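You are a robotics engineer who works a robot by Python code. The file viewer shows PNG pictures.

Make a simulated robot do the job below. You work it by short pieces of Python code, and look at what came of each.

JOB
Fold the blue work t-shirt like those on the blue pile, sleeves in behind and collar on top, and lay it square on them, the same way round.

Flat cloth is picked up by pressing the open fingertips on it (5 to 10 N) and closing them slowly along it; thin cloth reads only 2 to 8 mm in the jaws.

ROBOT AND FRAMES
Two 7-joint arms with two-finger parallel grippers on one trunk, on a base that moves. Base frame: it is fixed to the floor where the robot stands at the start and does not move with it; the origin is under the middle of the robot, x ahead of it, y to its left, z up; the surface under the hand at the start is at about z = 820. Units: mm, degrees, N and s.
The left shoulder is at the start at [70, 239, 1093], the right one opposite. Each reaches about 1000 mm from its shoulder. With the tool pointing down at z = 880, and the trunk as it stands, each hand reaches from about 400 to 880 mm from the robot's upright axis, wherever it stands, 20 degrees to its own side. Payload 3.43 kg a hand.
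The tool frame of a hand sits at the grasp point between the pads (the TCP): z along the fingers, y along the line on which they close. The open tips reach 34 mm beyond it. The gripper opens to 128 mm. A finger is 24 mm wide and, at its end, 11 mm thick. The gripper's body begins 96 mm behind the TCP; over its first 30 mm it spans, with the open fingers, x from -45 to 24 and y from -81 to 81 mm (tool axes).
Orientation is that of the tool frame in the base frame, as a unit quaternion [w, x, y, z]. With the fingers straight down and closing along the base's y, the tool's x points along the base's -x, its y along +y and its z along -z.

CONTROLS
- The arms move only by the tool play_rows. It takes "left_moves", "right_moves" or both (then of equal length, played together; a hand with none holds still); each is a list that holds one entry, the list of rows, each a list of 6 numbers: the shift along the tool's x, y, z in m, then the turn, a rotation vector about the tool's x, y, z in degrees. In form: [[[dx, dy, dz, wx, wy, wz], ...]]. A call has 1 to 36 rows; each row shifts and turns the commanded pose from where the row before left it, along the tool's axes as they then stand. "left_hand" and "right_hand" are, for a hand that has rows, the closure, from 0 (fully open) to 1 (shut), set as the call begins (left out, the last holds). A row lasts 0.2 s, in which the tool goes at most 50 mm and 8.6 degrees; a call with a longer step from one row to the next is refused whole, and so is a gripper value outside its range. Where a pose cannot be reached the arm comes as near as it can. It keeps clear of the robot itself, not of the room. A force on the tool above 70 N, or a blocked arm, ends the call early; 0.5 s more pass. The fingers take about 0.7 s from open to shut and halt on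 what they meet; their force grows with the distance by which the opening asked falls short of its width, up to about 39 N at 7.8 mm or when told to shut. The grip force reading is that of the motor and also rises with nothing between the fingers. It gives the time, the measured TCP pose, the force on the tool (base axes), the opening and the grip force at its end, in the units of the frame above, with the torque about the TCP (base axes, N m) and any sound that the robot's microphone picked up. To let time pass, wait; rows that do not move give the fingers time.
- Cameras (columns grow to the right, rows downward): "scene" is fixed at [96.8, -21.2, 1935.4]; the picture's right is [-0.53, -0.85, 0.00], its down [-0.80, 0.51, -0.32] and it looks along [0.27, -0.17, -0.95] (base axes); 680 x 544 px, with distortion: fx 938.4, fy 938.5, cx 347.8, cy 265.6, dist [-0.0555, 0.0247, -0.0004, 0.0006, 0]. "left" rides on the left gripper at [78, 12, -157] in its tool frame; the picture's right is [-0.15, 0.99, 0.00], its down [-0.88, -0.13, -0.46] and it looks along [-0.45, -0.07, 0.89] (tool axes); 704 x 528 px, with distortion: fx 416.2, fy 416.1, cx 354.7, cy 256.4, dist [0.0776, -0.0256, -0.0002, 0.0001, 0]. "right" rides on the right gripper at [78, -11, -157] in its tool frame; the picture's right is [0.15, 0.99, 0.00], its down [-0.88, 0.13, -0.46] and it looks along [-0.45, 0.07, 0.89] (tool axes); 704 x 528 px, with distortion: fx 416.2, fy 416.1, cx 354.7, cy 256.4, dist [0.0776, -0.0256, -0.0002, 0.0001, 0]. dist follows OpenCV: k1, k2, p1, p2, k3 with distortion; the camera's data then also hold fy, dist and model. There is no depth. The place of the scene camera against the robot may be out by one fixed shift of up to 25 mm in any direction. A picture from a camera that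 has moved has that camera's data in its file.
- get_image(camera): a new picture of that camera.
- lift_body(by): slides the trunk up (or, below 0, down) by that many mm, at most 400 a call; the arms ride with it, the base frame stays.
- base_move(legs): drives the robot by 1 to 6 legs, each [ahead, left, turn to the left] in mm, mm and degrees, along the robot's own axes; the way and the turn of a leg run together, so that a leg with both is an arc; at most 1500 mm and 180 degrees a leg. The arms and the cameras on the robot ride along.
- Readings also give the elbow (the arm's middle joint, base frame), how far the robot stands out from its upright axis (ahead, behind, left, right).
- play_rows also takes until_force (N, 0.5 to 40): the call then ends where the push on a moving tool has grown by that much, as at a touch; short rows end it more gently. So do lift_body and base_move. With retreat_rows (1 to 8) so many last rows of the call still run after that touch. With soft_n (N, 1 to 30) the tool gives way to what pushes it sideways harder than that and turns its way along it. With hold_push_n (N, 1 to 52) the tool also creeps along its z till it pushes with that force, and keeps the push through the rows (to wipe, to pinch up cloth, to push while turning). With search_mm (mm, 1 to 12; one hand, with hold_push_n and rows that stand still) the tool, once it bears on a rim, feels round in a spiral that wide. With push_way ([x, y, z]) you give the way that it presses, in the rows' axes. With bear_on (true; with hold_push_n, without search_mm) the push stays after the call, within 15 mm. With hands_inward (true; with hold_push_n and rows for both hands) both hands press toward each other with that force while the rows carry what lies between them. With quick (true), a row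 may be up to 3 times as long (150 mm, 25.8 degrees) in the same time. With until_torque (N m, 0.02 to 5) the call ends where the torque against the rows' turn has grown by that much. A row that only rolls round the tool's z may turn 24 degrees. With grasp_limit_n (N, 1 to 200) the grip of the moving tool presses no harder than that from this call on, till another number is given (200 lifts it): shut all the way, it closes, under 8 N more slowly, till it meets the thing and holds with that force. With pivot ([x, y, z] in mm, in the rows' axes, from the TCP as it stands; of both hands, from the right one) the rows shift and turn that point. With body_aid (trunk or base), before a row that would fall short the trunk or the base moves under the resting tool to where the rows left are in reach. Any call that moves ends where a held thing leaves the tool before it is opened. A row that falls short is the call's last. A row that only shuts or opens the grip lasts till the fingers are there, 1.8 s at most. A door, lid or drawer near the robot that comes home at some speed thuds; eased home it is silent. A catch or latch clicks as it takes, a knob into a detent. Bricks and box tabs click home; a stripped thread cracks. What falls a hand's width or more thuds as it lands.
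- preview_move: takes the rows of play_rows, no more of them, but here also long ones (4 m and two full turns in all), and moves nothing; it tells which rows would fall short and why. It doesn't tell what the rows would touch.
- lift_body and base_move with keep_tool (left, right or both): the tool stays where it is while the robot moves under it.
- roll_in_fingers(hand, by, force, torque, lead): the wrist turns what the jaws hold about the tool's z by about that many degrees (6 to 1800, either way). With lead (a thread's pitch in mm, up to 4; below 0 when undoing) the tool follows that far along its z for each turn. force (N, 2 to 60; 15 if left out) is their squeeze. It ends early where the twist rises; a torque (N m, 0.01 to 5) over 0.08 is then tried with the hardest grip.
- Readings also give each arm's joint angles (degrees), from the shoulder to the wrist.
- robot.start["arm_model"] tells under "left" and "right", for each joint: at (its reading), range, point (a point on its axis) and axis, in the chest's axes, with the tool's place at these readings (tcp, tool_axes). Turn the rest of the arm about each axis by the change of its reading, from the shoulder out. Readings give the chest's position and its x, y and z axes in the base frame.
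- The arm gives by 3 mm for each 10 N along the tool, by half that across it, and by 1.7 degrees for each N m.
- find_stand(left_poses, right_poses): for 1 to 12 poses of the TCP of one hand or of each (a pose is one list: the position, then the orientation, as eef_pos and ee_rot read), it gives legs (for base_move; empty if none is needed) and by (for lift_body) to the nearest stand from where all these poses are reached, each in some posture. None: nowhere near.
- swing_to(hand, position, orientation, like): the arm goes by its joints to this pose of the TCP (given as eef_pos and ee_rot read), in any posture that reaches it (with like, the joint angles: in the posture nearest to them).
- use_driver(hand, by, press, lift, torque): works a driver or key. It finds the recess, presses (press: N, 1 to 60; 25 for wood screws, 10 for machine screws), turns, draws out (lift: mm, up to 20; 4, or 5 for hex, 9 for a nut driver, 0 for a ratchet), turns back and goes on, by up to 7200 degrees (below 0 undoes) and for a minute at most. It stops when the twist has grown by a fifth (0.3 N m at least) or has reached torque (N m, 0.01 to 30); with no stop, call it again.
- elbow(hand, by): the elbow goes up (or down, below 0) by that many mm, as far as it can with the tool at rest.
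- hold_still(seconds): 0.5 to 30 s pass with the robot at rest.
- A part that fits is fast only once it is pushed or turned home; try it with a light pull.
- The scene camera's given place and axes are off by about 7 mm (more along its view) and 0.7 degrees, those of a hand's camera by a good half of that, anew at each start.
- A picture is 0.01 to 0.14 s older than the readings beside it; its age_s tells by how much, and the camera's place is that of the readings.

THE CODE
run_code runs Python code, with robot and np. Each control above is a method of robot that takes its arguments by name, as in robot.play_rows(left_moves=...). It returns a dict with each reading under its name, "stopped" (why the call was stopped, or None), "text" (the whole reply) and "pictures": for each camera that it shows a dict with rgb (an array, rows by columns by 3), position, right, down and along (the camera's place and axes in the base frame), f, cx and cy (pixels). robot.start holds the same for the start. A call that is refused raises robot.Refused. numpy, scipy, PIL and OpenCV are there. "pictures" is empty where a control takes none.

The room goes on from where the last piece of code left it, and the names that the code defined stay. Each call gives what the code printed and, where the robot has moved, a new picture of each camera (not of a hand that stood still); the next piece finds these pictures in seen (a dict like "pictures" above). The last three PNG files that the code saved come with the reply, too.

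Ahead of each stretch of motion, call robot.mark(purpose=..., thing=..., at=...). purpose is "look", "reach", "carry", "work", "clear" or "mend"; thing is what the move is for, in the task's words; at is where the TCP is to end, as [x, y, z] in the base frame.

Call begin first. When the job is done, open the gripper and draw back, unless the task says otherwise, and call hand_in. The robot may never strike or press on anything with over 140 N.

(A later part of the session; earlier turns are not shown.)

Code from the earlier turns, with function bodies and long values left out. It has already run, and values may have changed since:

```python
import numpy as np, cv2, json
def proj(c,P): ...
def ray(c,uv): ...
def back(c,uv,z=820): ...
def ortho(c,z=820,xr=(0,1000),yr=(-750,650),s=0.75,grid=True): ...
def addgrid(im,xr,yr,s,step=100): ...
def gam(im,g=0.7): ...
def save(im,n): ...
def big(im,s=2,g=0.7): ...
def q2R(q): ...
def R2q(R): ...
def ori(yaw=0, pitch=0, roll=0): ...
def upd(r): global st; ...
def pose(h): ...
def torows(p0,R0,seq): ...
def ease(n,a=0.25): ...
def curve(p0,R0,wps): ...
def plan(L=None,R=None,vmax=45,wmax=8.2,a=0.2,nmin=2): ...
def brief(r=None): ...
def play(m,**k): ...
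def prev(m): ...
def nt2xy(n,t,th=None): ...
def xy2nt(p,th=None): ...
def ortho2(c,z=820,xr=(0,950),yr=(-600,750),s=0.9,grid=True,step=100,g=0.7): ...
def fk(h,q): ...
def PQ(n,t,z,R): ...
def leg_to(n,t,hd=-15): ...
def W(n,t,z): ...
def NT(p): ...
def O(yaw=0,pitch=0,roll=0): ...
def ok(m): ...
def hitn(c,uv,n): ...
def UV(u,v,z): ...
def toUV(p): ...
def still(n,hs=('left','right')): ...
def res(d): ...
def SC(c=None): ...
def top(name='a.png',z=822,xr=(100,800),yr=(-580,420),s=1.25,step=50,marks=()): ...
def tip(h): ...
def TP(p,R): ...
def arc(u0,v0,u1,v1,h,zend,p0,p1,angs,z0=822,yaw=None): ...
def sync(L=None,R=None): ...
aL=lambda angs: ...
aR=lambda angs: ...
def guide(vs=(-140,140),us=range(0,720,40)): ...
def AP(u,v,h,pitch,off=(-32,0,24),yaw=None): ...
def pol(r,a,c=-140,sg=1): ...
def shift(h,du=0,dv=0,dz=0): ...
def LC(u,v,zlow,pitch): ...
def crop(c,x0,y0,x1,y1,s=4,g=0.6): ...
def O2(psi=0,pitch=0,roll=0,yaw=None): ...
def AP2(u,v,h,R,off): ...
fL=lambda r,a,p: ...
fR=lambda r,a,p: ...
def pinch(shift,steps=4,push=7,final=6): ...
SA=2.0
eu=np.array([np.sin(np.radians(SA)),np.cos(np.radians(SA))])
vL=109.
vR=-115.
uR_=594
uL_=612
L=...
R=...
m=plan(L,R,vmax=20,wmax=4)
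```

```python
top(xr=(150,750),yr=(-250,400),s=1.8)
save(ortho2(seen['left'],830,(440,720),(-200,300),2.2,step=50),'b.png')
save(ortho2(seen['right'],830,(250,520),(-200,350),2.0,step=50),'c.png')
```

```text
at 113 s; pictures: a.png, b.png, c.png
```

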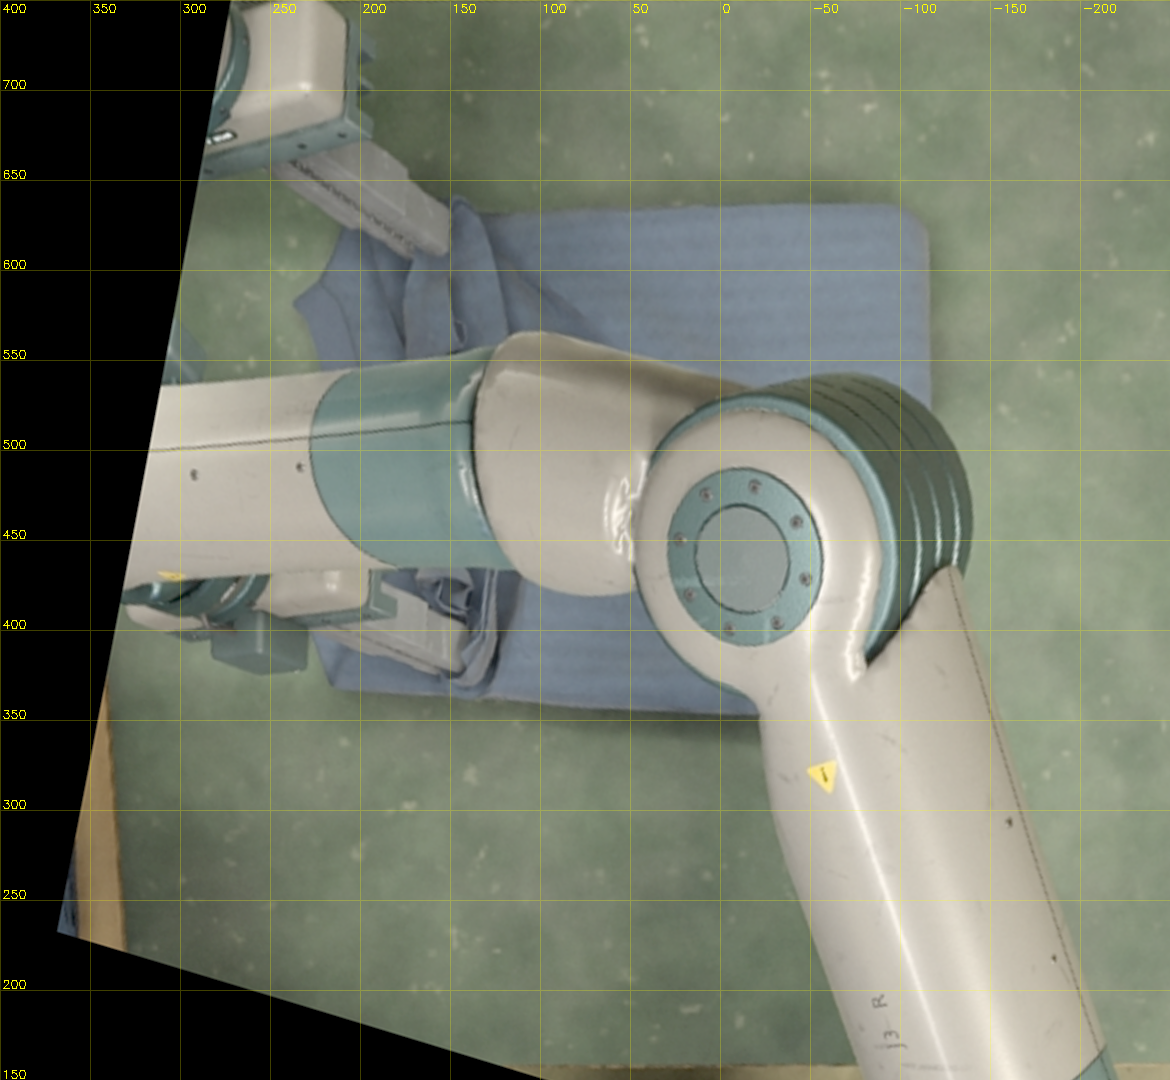

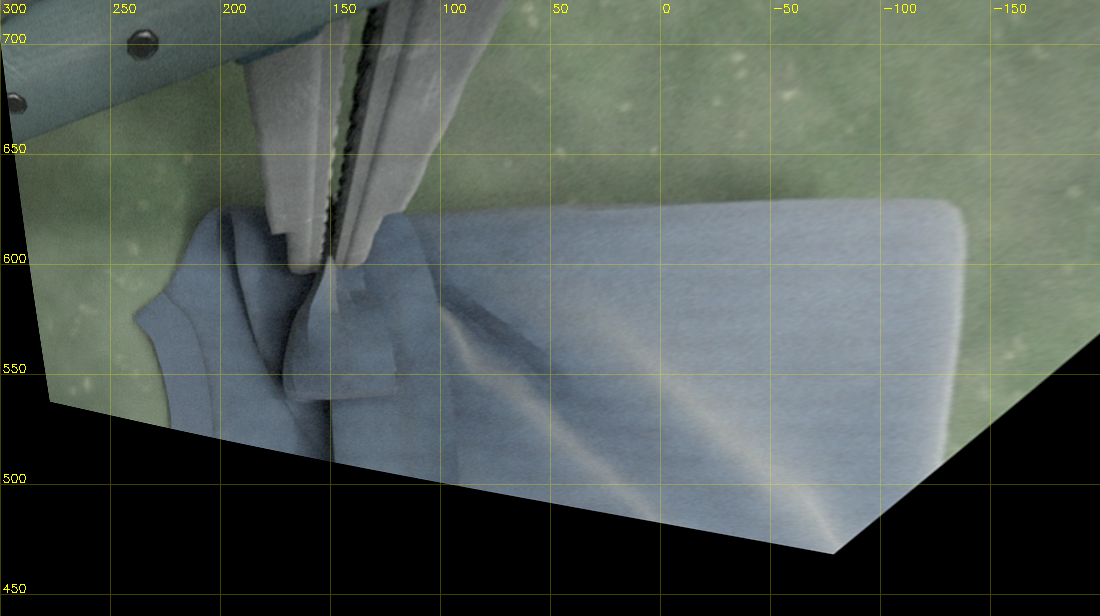

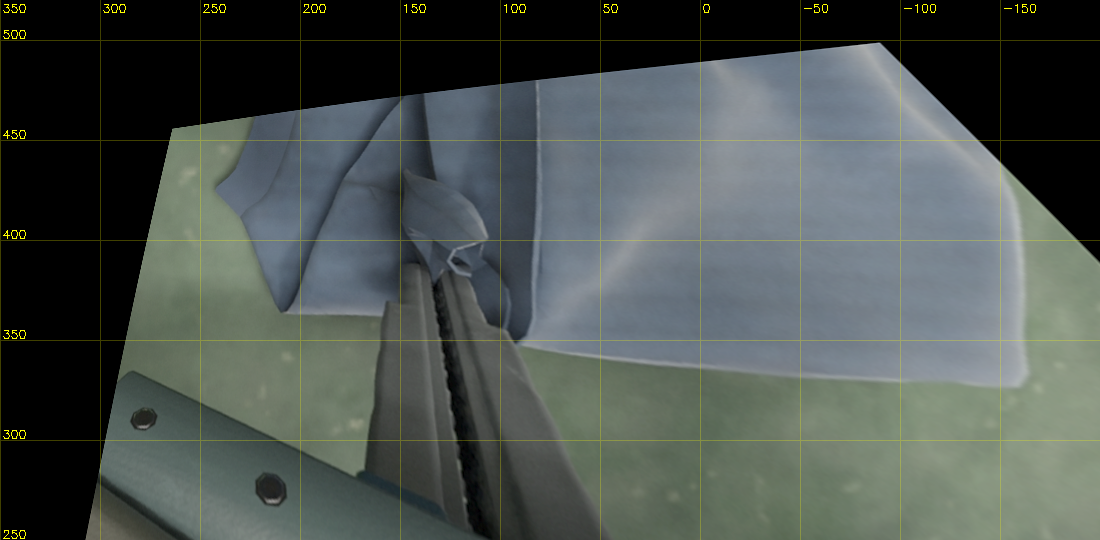

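```python
L=[TP(UV(uL_+6,vL,846),O2(0,0,-50))]
R=[TP(UV(uR_+8,vR,846),O2(-180,0,-50))]
m=plan(L,R,vmax=20,wmax=5)
if ok(m):
    robot.mark(purpose='work',thing='lay the hem of the blue work t-shirt on the shoulders',at=list(map(float,L[-1][0])))
    r=play(m);brief(r)
    L=[TP(UV(uL_+30,vL,843),O2(0,0,-48)),TP(UV(uL_+80,vL,846),O2(0,0,-38)),TP(UV(uL_+105,vL,875),O2(0,0,-25))]
    R=[TP(UV(uR_+32,vR,843),O2(-180,0,-46)),TP(UV(uR_+85,vR,846),O2(-180,0,-30)),TP(UV(uR_+110,vR,875),O2(-180,0,-12))]
    m=plan(L,R,vmax=18,wmax=5)
    if ok(m):
        robot.mark(purpose='clear',thing='hem of the blue work t-shirt',at=list(map(float,L[-1][0])))
        r=play(m,left_hand=0.88,right_hand=0.88);brief(r)
```

```text
6 rows; every row is in reach
stopped: None
left [635.   22.4 867.4] [-0.062  0.134  0.898 -0.414] F [1.0, -2.3, 0.1] open 3.8 grip 39.1 elb [416.0, 397.0, 982.0] J [71.0, 29.1, -60.5, 63.4, -69.5, 77.5, -155.8]
right [414.6  67.4 867.9] [ 0.381  0.913 -0.135 -0.058] F [-0.3, 0.1, -0.1] open 2.7 grip 36.9 elb [305.0, -55.0, 1143.0] J [99.5, -23.3, -114.0, 63.8, -73.8, 114.7, 83.6]
t 116.2 base [-119.7, 101.2, -14.4] chest [-113.0, 100.2, 1092.4]
12 rows; right hand would fall short: row 1, 2 (row 1: joint 2, 6 at its end (1 is at the shoulder); short by 8.0 mm and 0.0 degrees; another posture of the arm reaches the last pose; with body_aid the robot looks for a place from which the rows are in reach)
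at 116 s; pictures: scene, right, left
```

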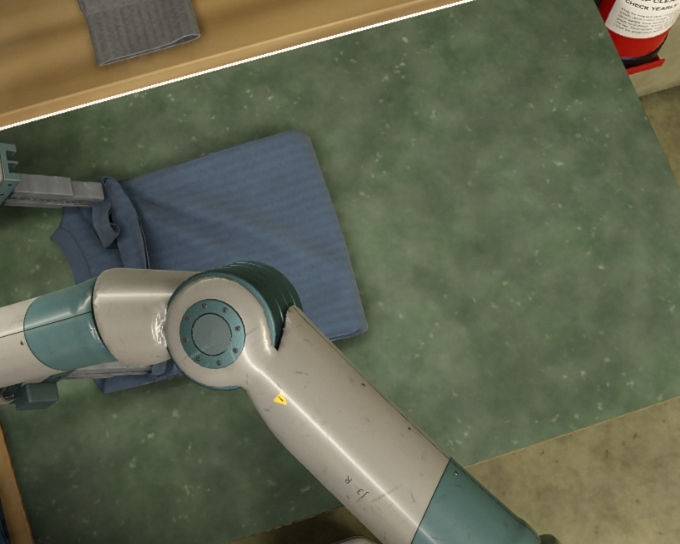

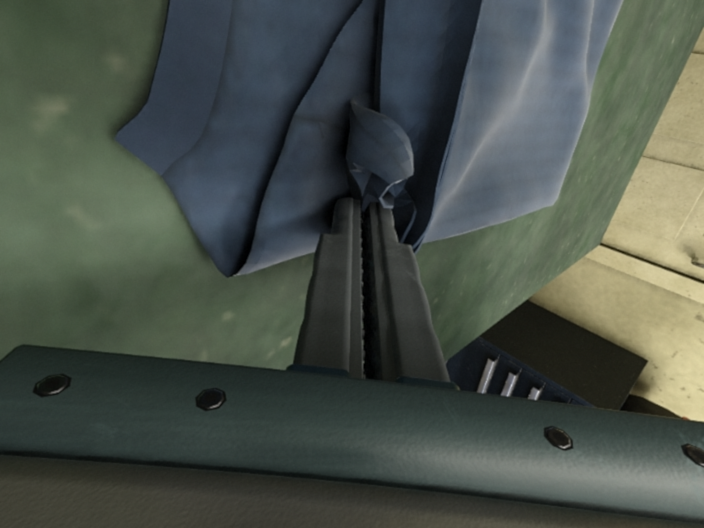

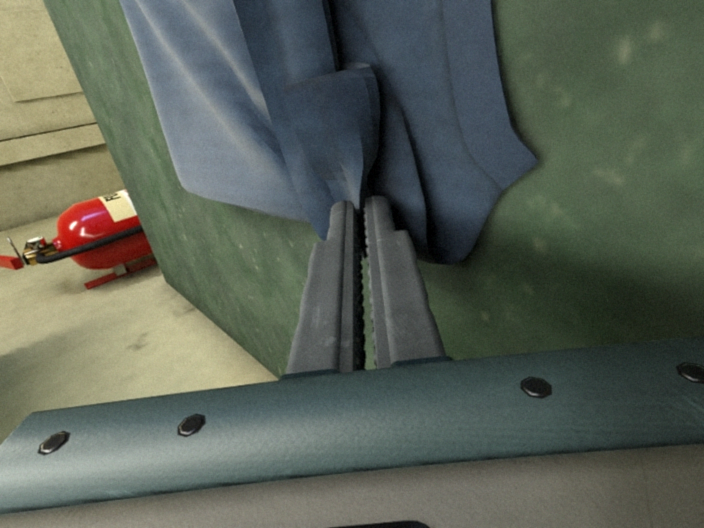

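```python
L=[TP(UV(uL_+30,vL,843),O2(0,0,-46)),TP(UV(uL_+80,vL,846),O2(0,0,-34)),TP(UV(uL_+100,vL,875),O2(0,0,-20))]
R=[TP(UV(uR_+28,vR,843),O2(-180,0,-38)),TP(UV(uR_+80,vR,845),O2(-180,0,-18)),TP(UV(uR_+100,vR,875),O2(-180,0,-4))]
m=plan(L,R,vmax=18,wmax=6)
if ok(m):
    robot.mark(purpose='clear',thing='hem of the blue work t-shirt',at=list(map(float,L[-1][0])))
    r=play(m,left_hand=0.88,right_hand=0.88);brief(r)
```

```text
10 rows; every row is in reach
stopped: None
left [657.1 100.2 906.5] [-0.025  0.145  0.974 -0.174] F [0.4, -1.0, -0.5] open 15.9 grip 0.1 elb [429.0, 401.0, 1067.0] J [84.6, 30.5, -71.6, 65.7, -83.9, 91.2, -147.1]
right [435.5 140.3 909.2] [ 0.035  0.989 -0.146 -0.005] F [-0.2, 0.0, -0.3] open 15.9 grip 0.1 elb [310.0, -157.0, 1177.0] J [102.1, -9.0, -96.5, 80.7, -77.0, 87.8, 90.6]
t 118.7 base [-119.7, 101.2, -14.4] chest [-112.9, 100.0, 1092.4]
at 119 s; pictures: scene, right, left
```

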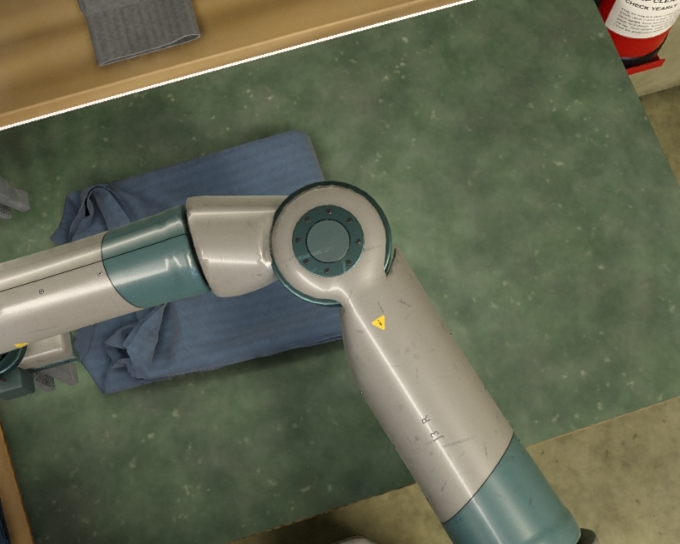

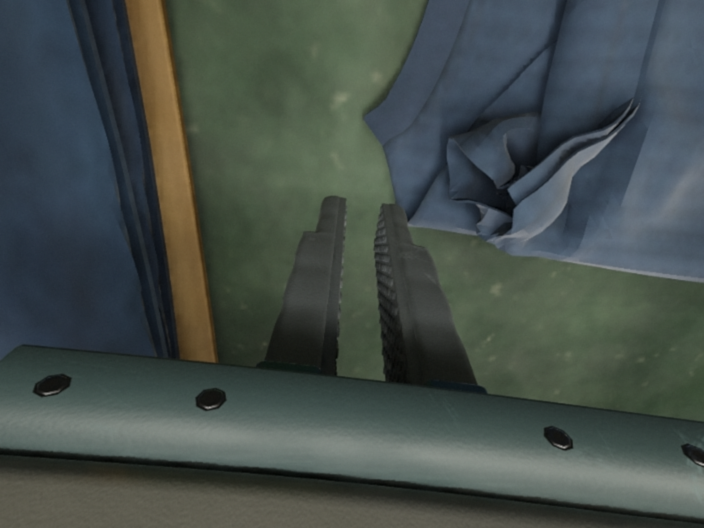

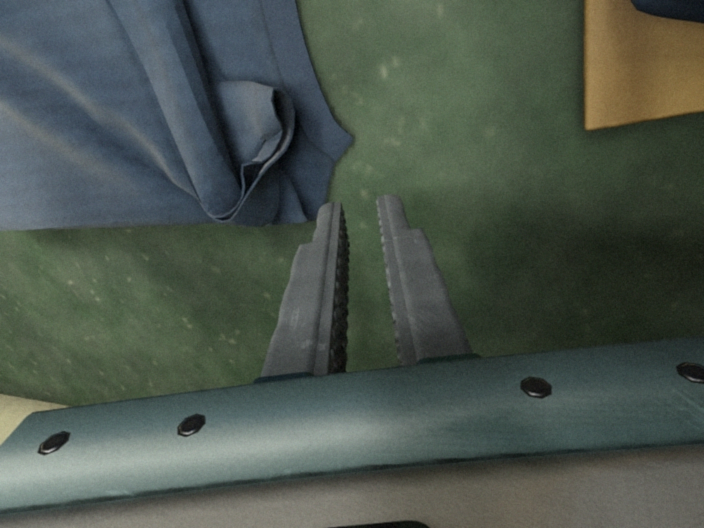

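```python
V5=dict(seen)
save(big(seen['left']['rgb'][0:330,0:420],3,0.6),'a.png');save(big(seen['right']['rgb'][0:330,330:704],3,0.6),'b.png')
top('c.png',xr=(250,700),yr=(-200,330),s=2.2)
```

```text
at 119 s; pictures: a.png, b.png, c.png
```

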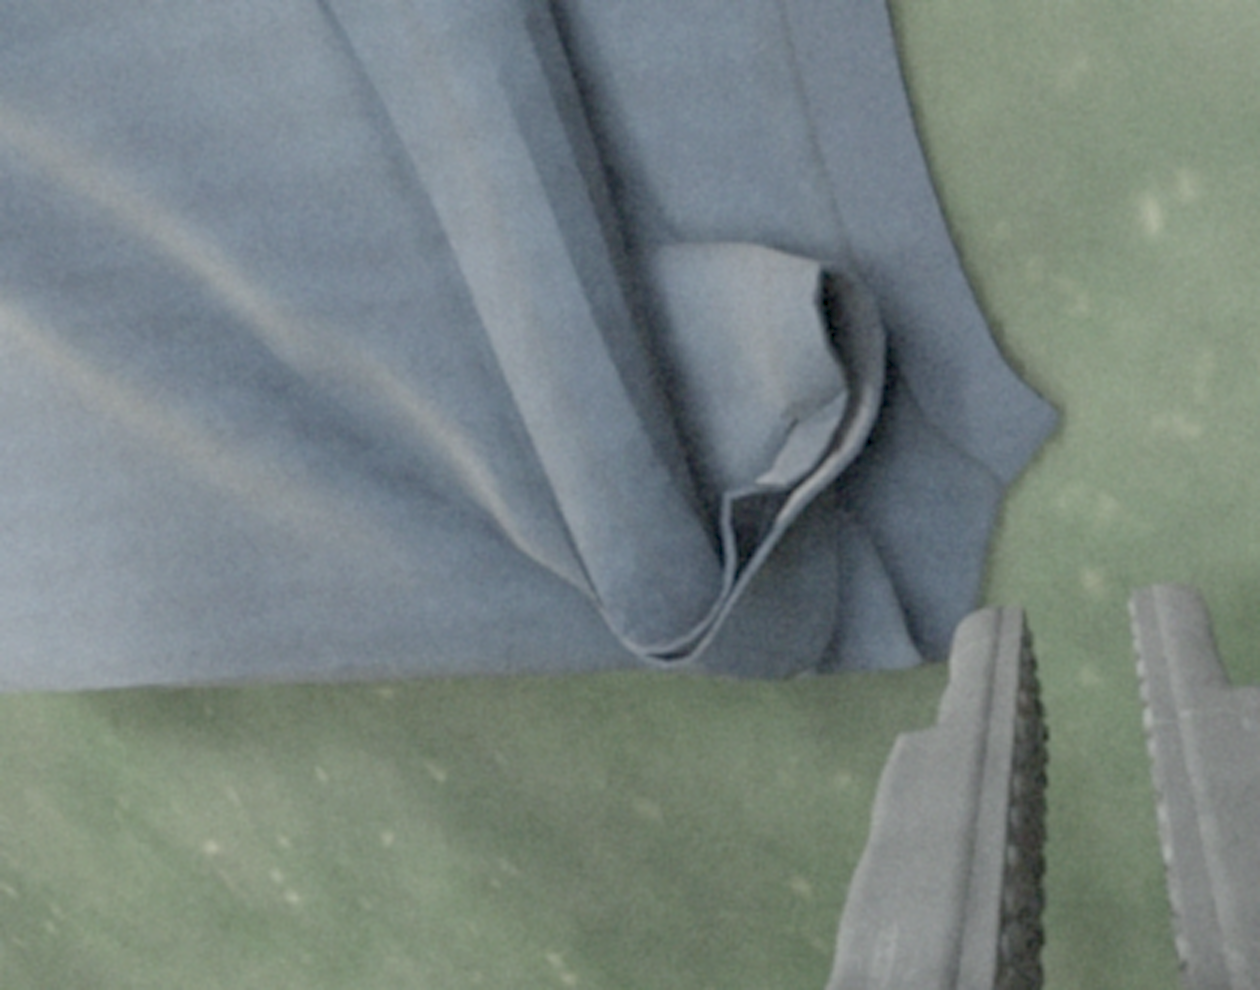

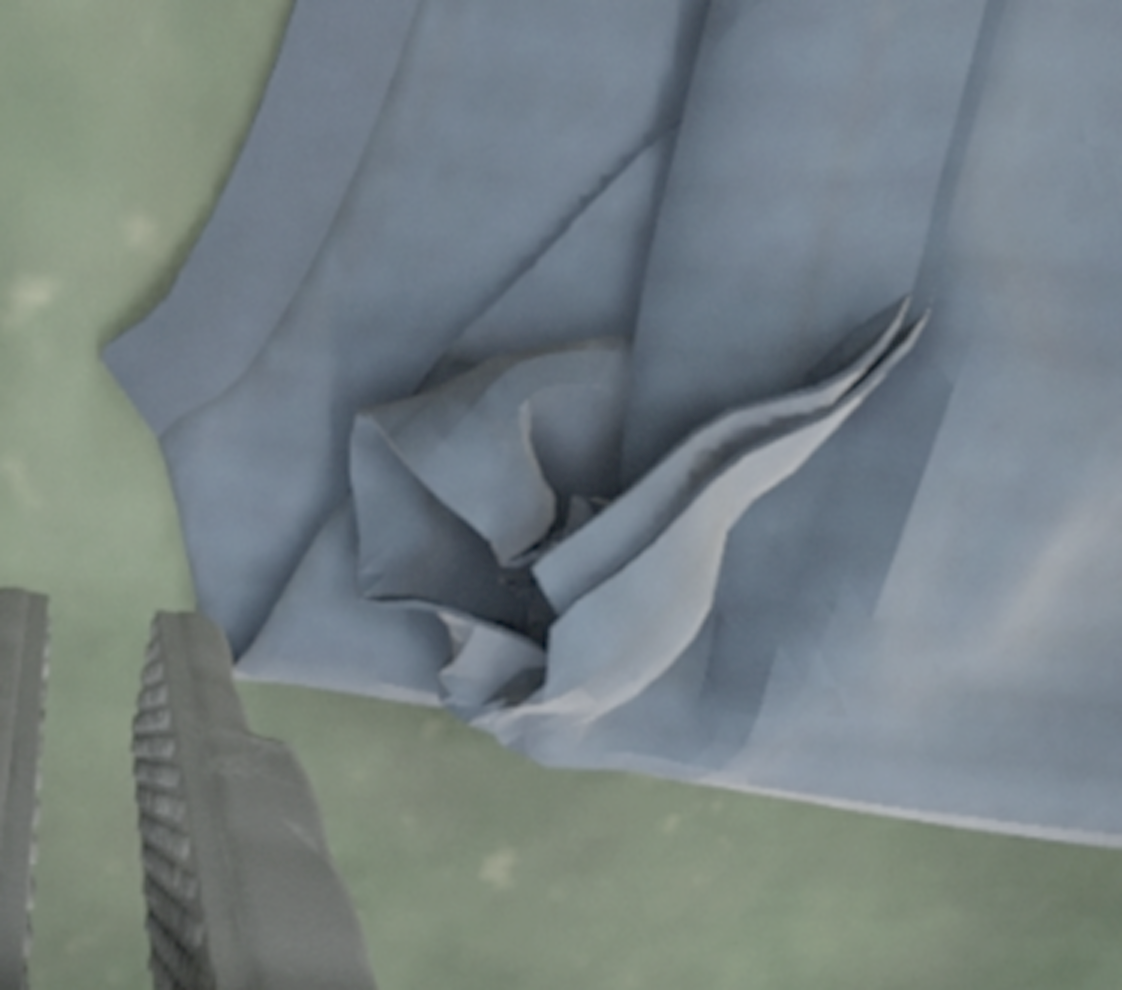

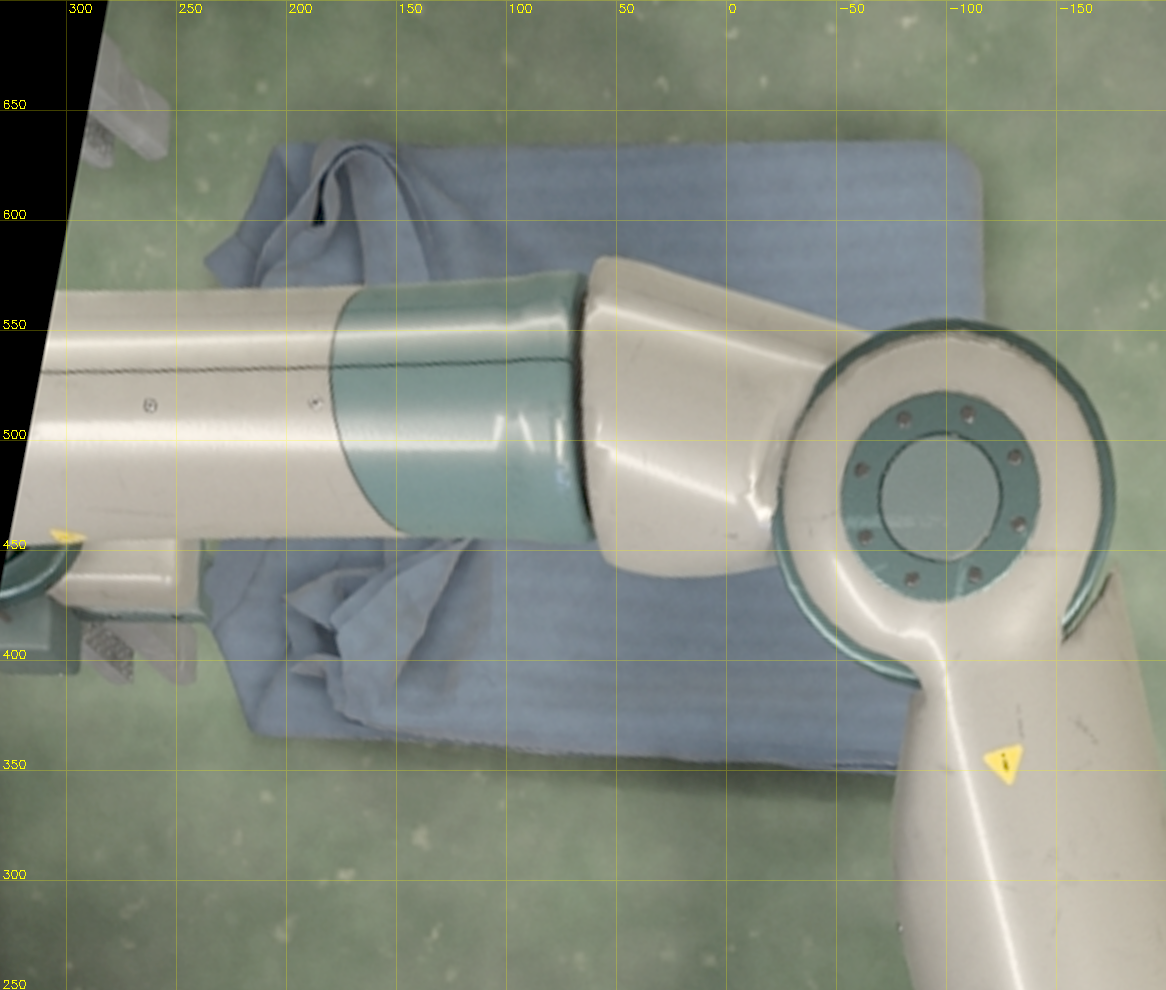

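```python
L=[TP(W(606,200,892),O2(0,-4,-8)),TP(W(602,110,885),O2(0,-8,0)),TP(W(600,95,860),O2(0,-8,0)),TP(W(600,98,838),O2(0,-8,0))]
R=[TP(W(392,200,895),O2(-180,0,0)),TP(W(400,95,888),O2(-180,0,0)),TP(W(402,78,860),O2(-180,0,0)),TP(W(402,80,837),O2(-180,0,0))]
m=plan(L,R,vmax=36,wmax=6)
if ok(m):
    robot.mark(purpose='mend',thing='turned-back hem of the blue work t-shirt',at=list(map(float,L[-1][0])))
    r=play(m,left_hand=0.97,right_hand=0.97);brief(r)
    L=[TP(W(601,130,837),O2(0,-8,0)),TP(W(603,190,836),O2(0,-8,0))]
    R=[TP(W(402,120,836),O2(-180,0,0)),TP(W(404,185,835),O2(-180,0,0))]
    robot.mark(purpose='work',thing='smooth out the hem of the blue work t-shirt',at=list(map(float,L[-1][0])))
    r=play(plan(L,R,vmax=14));brief(r)
```

```text
8 rows; every row is in reach
stopped: None
left [610.3 -61.6 872. ] [-0.071  0.149  0.986  0.011] F [-0.8, -0.4, -0.6] open 3.8 grip 0.1 elb [421.0, 189.0, 1089.0] J [89.0, 2.1, -83.0, 43.5, -90.8, 100.2, -140.9]
right [407.8 -27.2 871.8] [ 0.     0.989 -0.15   0.001] F [0.2, 0.1, 0.3] open 3.5 grip 0.0 elb [272.0, -335.0, 1152.0] J [98.8, 15.4, -98.3, 103.8, -83.6, 82.3, 90.0]
t 121.7 base [-119.7, 101.2, -14.4] chest [-113.2, 98.0, 1092.4]
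stopped: None
left [635.9  26.5 869.4] [-0.071  0.145  0.987  0.01 ] F [-0.4, 0.0, 0.0] open 3.8 grip 0.1 elb [437.0, 269.0, 1085.0] J [88.4, 13.0, -83.0, 52.2, -90.5, 100.6, -142.5]
right [438.   74.  868.1] [ 0.001  0.989 -0.15   0.002] F [0.3, -0.8, 0.3] open 3.5 grip 0.1 elb [306.0, -236.0, 1144.0] J [97.5, 1.4, -97.2, 90.6, -83.0, 83.0, 90.8]
t 124.7 base [-119.7, 101.2, -14.4] chest [-113.0, 98.7, 1092.4]
at 125 s; pictures: scene, right, left
```

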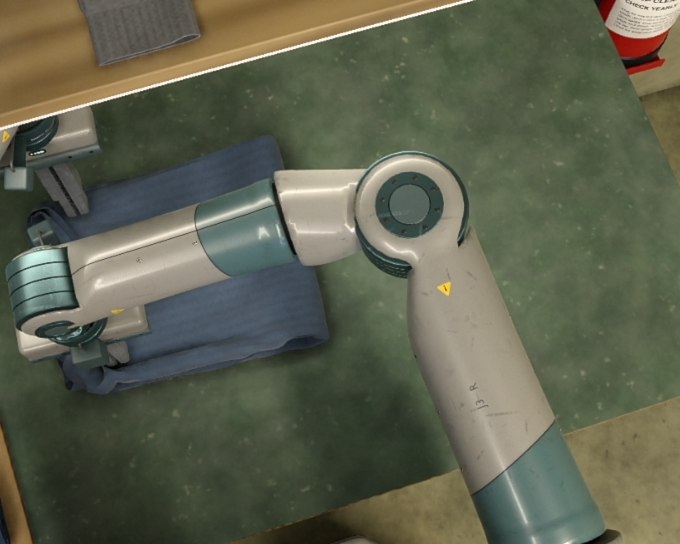

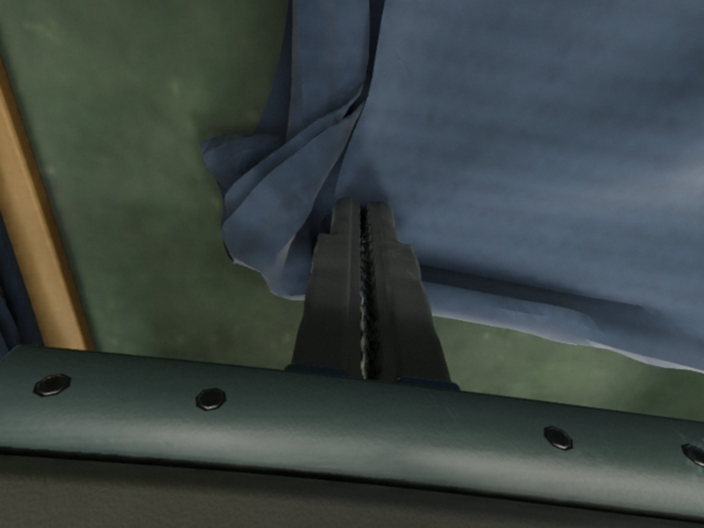

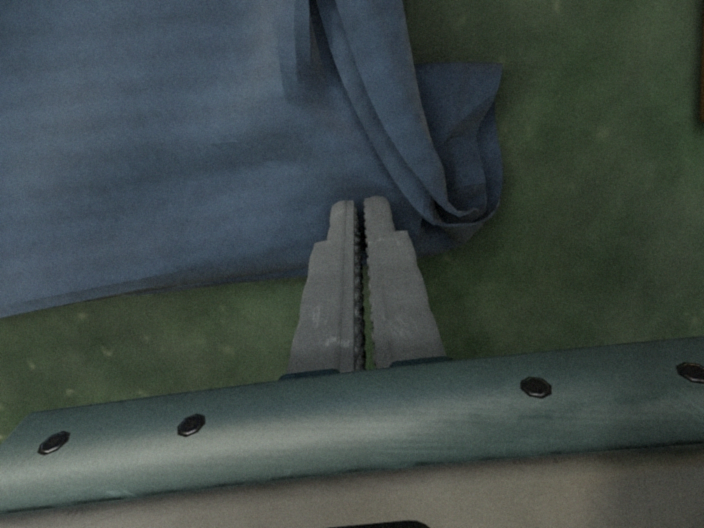

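```python
save(ortho2(seen['left'],832,(480,680),(0,330),3.2,step=50,g=0.55),'b.png')
save(ortho2(seen['right'],832,(310,520),(0,330),3.2,step=50,g=0.55),'c.png')
top('a.png',xr=(250,700),yr=(-200,330),s=2.2)
```

```text
at 125 s; pictures: b.png, c.png, a.png
```

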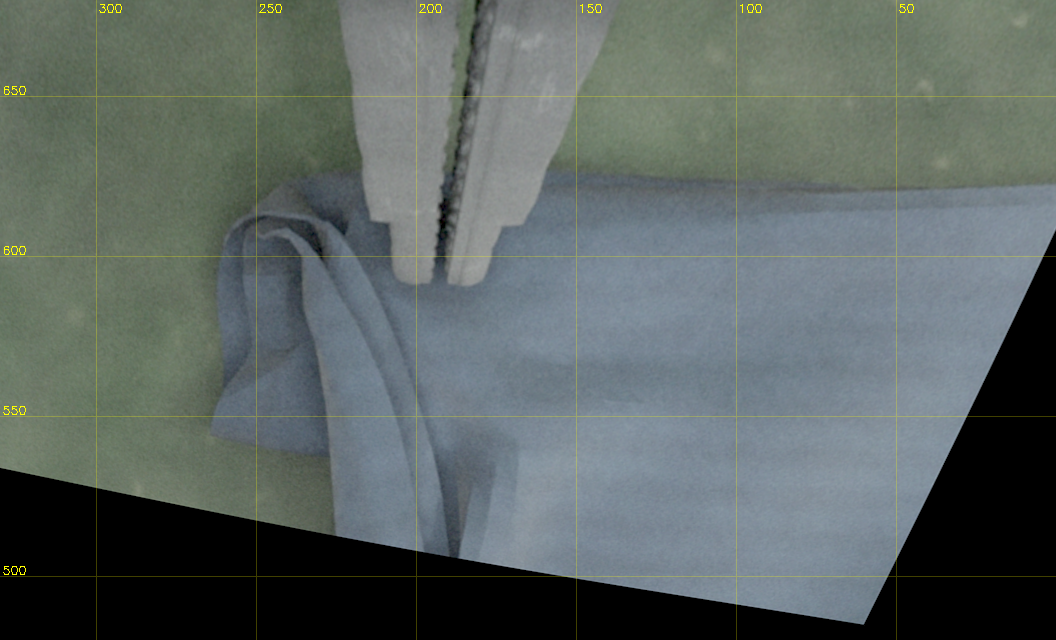

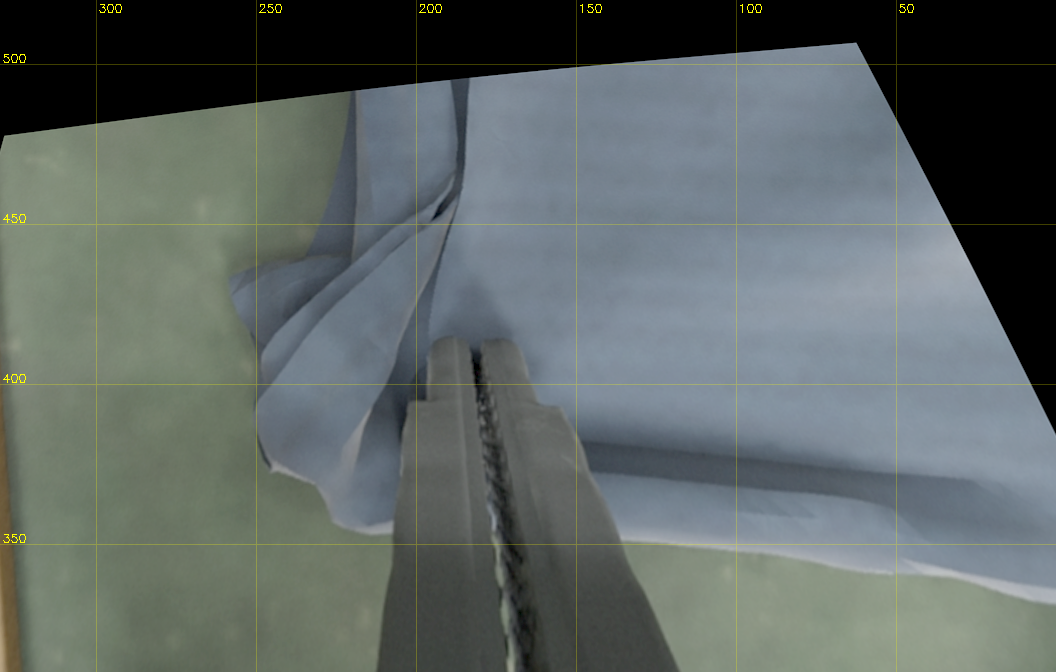

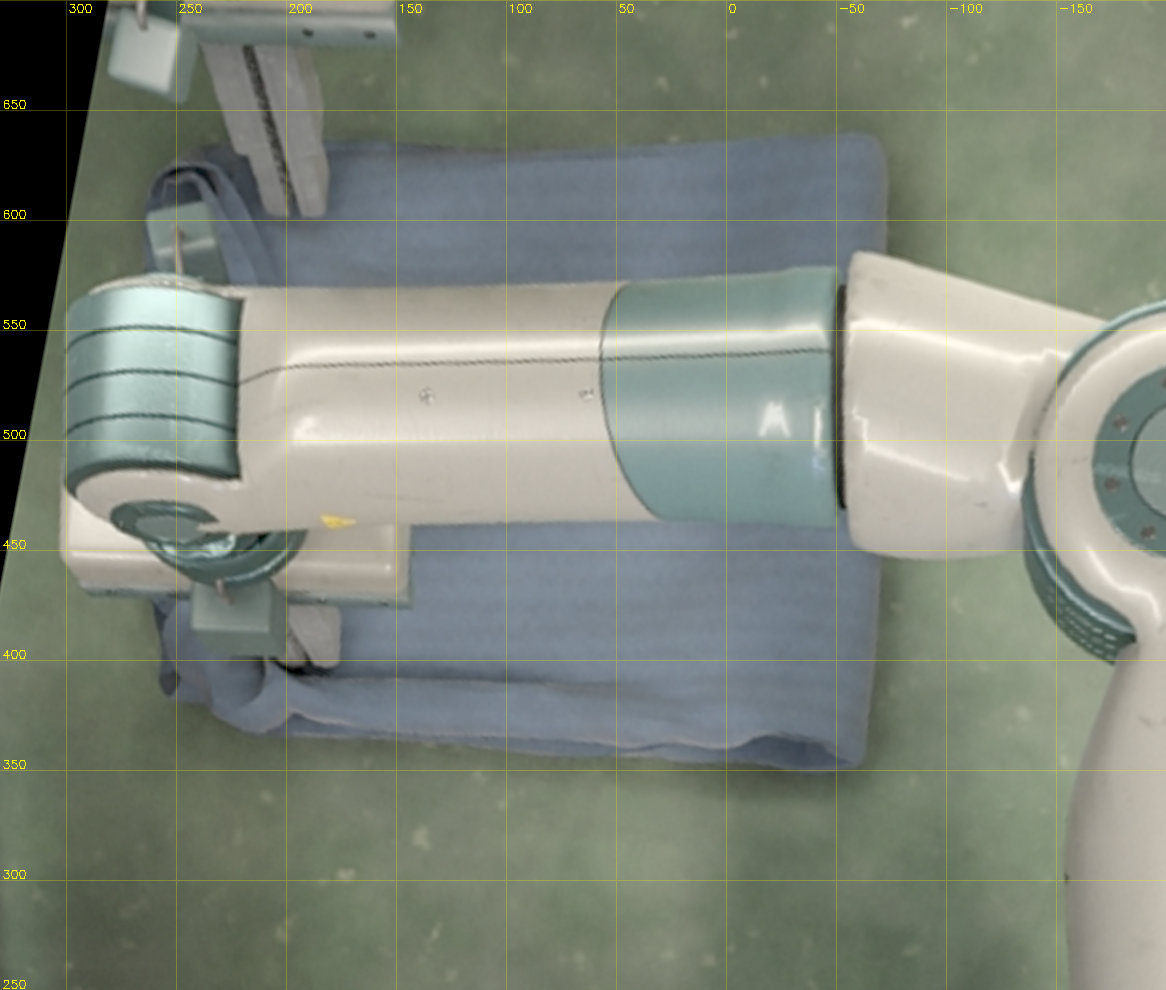

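```python
L=[TP(W(601,136,835),O2(0,-8,0))]
R=[TP(W(401,130,834),O2(-180,0,0))]
robot.mark(purpose='mend',thing='roll the half fold of the blue work t-shirt back',at=list(map(float,L[-1][0])))
r=play(plan(L,R,vmax=10));brief(r)
```

```text
stopped: None
left [619.8 -25.4 869. ] [-0.067  0.149  0.986  0.009] F [0.0, 1.2, 0.0] open 3.5 grip 0.1 elb [431.0, 227.0, 1086.0] J [88.6, 7.4, -83.1, 49.1, -90.6, 99.9, -140.6]
right [421.8  22.1 868.7] [-0.002  0.989 -0.145 -0.002] F [0.2, 0.6, 0.0] open 3.5 grip 0.1 elb [292.0, -290.0, 1145.0] J [97.6, 8.8, -97.3, 97.9, -83.3, 82.7, 90.3]
t 126.9 base [-119.7, 101.2, -14.4] chest [-113.1, 98.2, 1092.5]
at 127 s; pictures: scene, right, left
```

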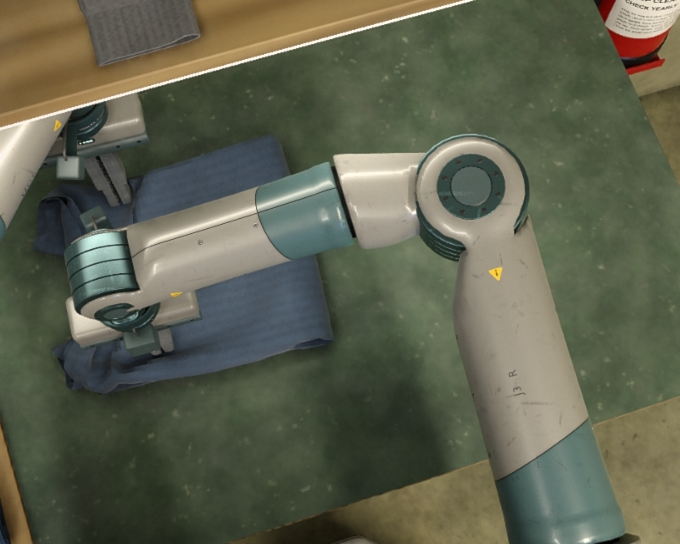

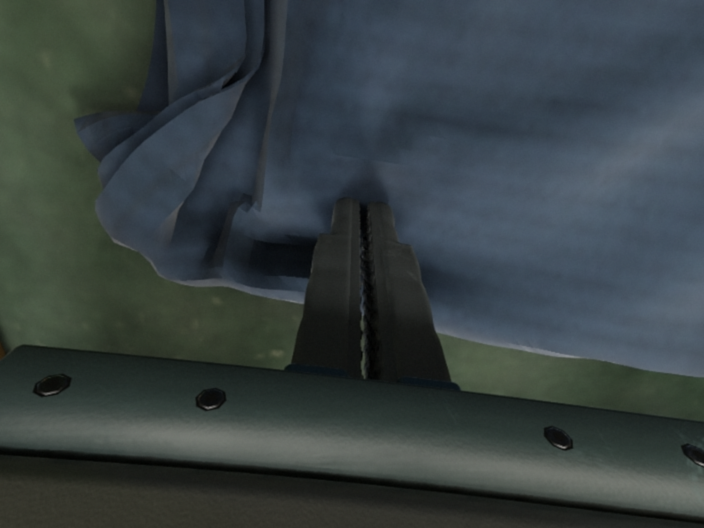

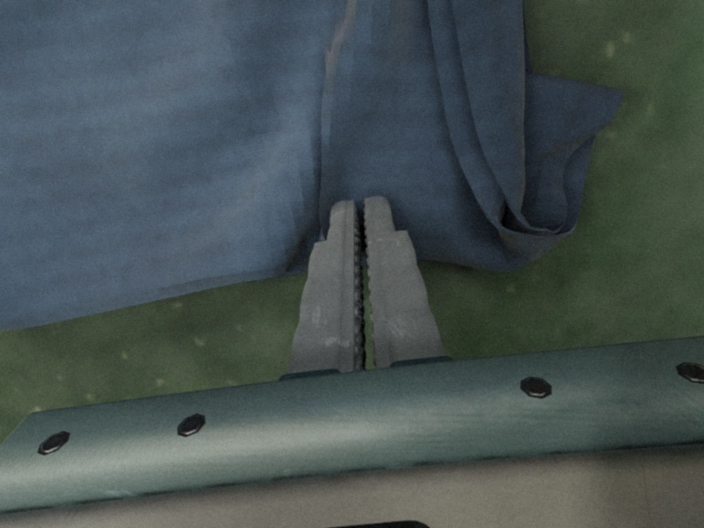

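```python
save(ortho2(seen['left'],832,(480,680),(-30,300),3.2,step=50,g=0.55),'b.png')
save(ortho2(seen['right'],832,(310,520),(-30,300),3.2,step=50,g=0.55),'c.png')
top('a.png',xr=(250,700),yr=(-200,330),s=2.2)
```

```text
at 127 s; pictures: b.png, c.png, a.png
```

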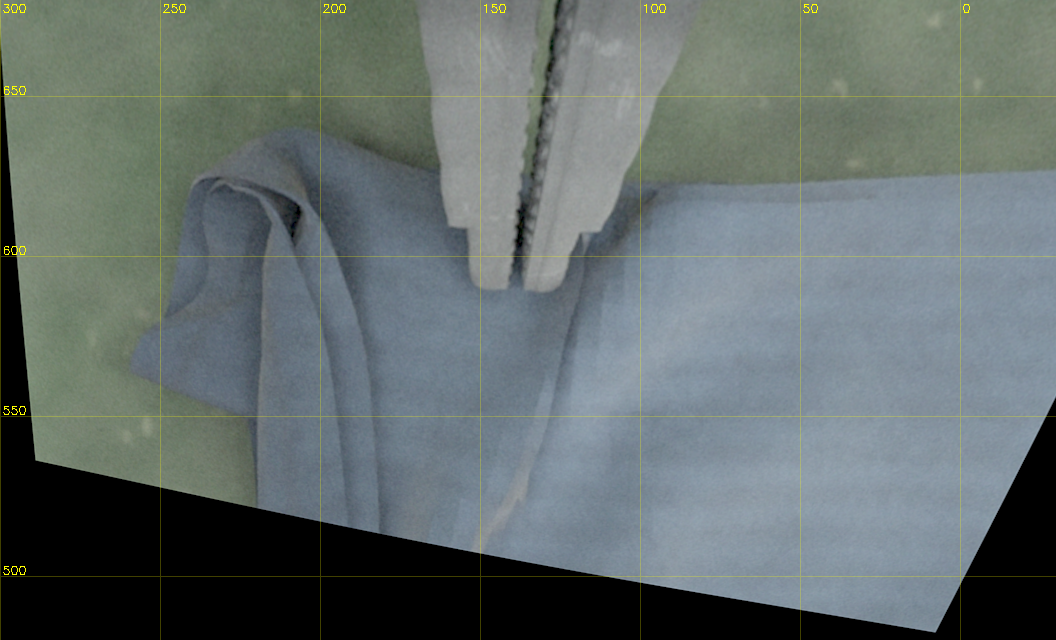

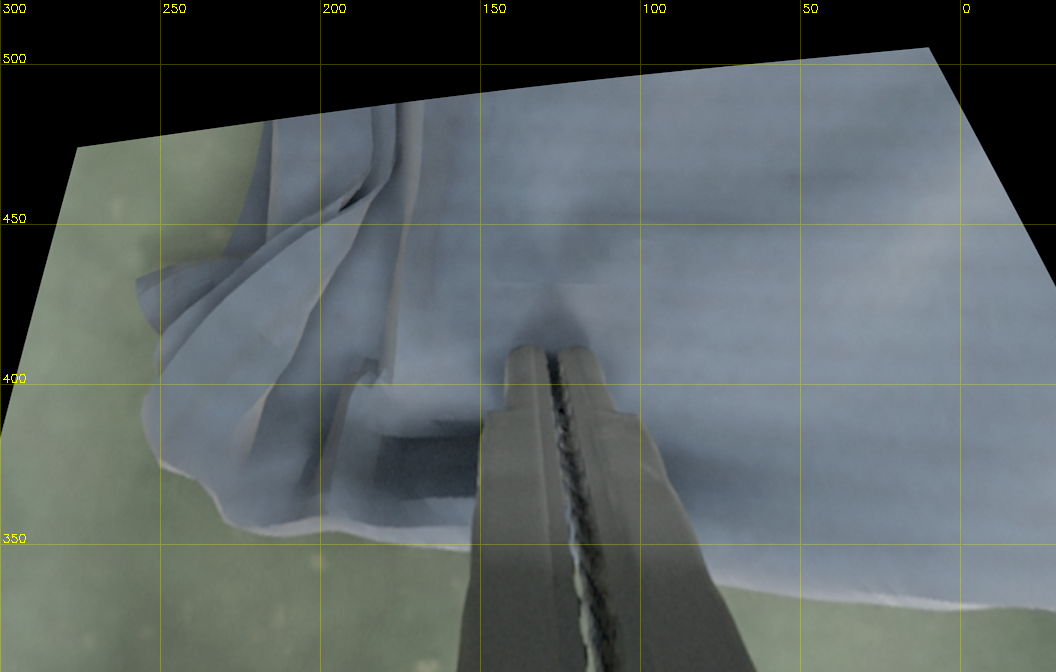

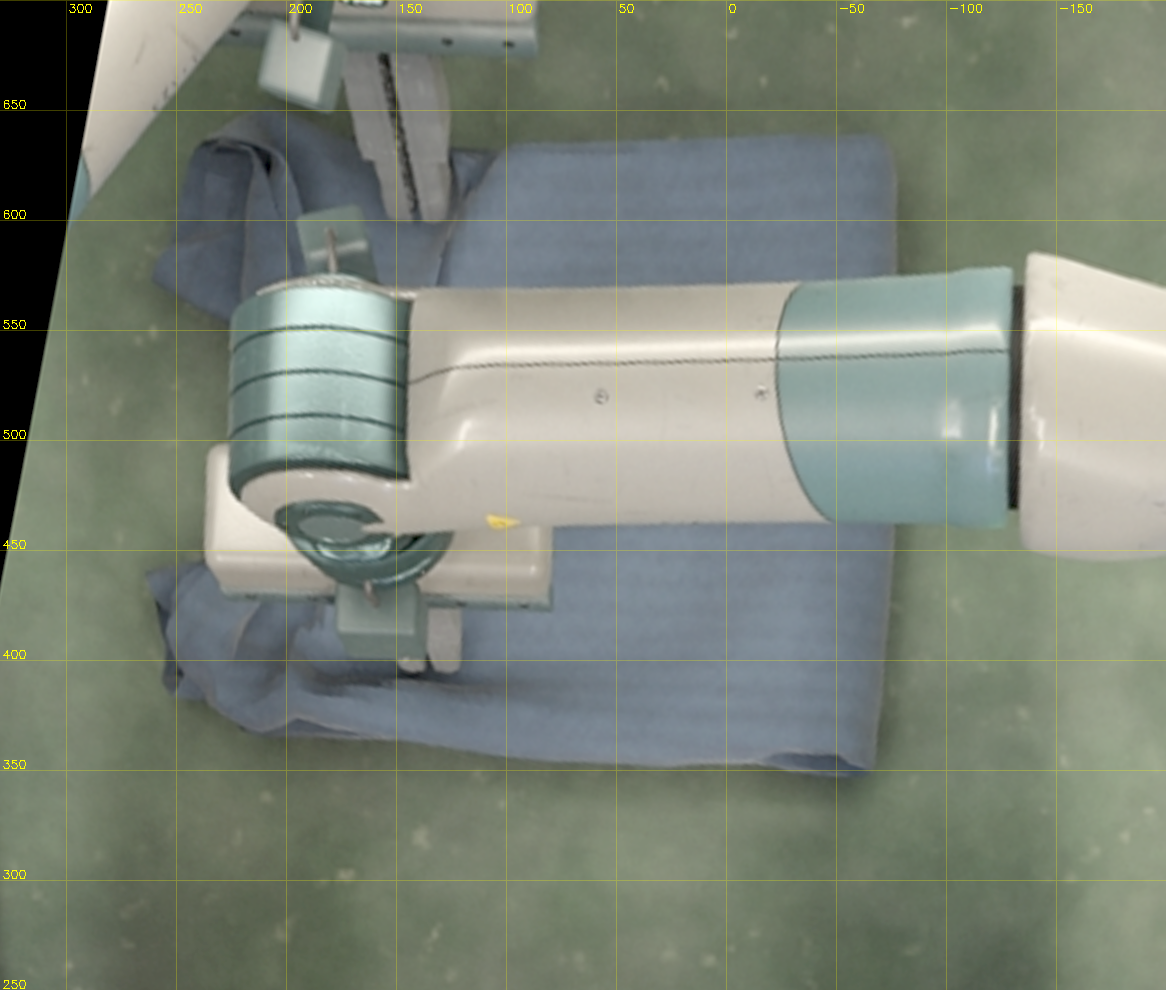

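```python
L=[TP(W(601,136,862),O2(0,-8,0)),TP(W(590,170,900),O2(0,-8,0))]
R=[TP(W(401,130,865),O2(-180,0,0)),TP(W(405,60,890),O2(-180,0,0)),TP(W(410,-25,885),O2(-180,0,0))]
m=plan(L,R,vmax=36)
if ok(m):
    robot.mark(purpose='reach',thing='half fold of the blue work t-shirt',at=list(map(float,R[-1][0])))
    r=play(m);brief(r)
```

```text
7 rows; every row is in reach
stopped: None
left [617.5   9.1 933.7] [-0.067  0.15   0.986  0.008] F [-0.5, 0.2, -0.7] open 3.8 grip 0.1 elb [436.0, 264.0, 1119.0] J [92.9, 12.3, -81.3, 55.1, -87.9, 104.8, -138.9]
right [ 389.4 -130.4  918.8] [ 0.     0.989 -0.15   0.001] F [0.0, 0.6, 0.2] open 3.5 grip 0.1 elb [213.0, -420.0, 1173.0] J [102.4, 29.0, -96.0, 109.7, -80.2, 86.4, 82.4]
t 134.1 base [-119.7, 101.2, -14.4] chest [-113.3, 97.8, 1092.4]
at 134 s; pictures: scene, right, left
```

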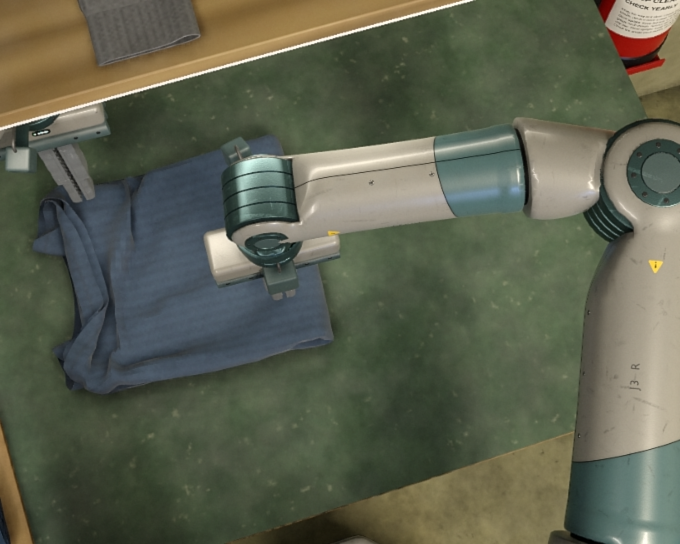

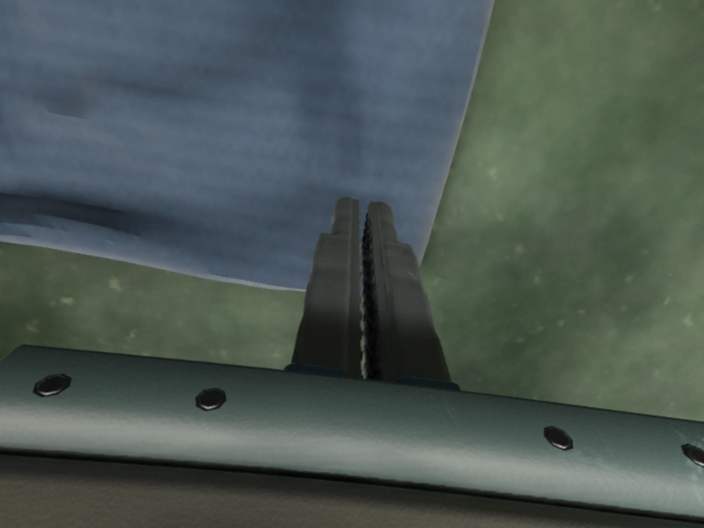

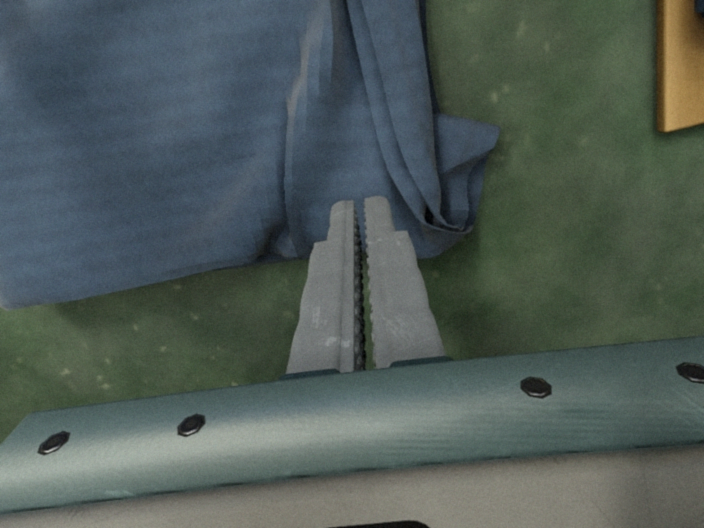

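```python
save(crop(seen['scene'],20,120,360,420,4,0.55),'a.png')
save(big(seen['left']['rgb'][0:380,150:650],2.6,0.55),'b.png')
save(big(seen['right']['rgb'][0:380],2,0.55),'c.png')
```

```text
at 134 s; pictures: a.png, b.png, c.png
```

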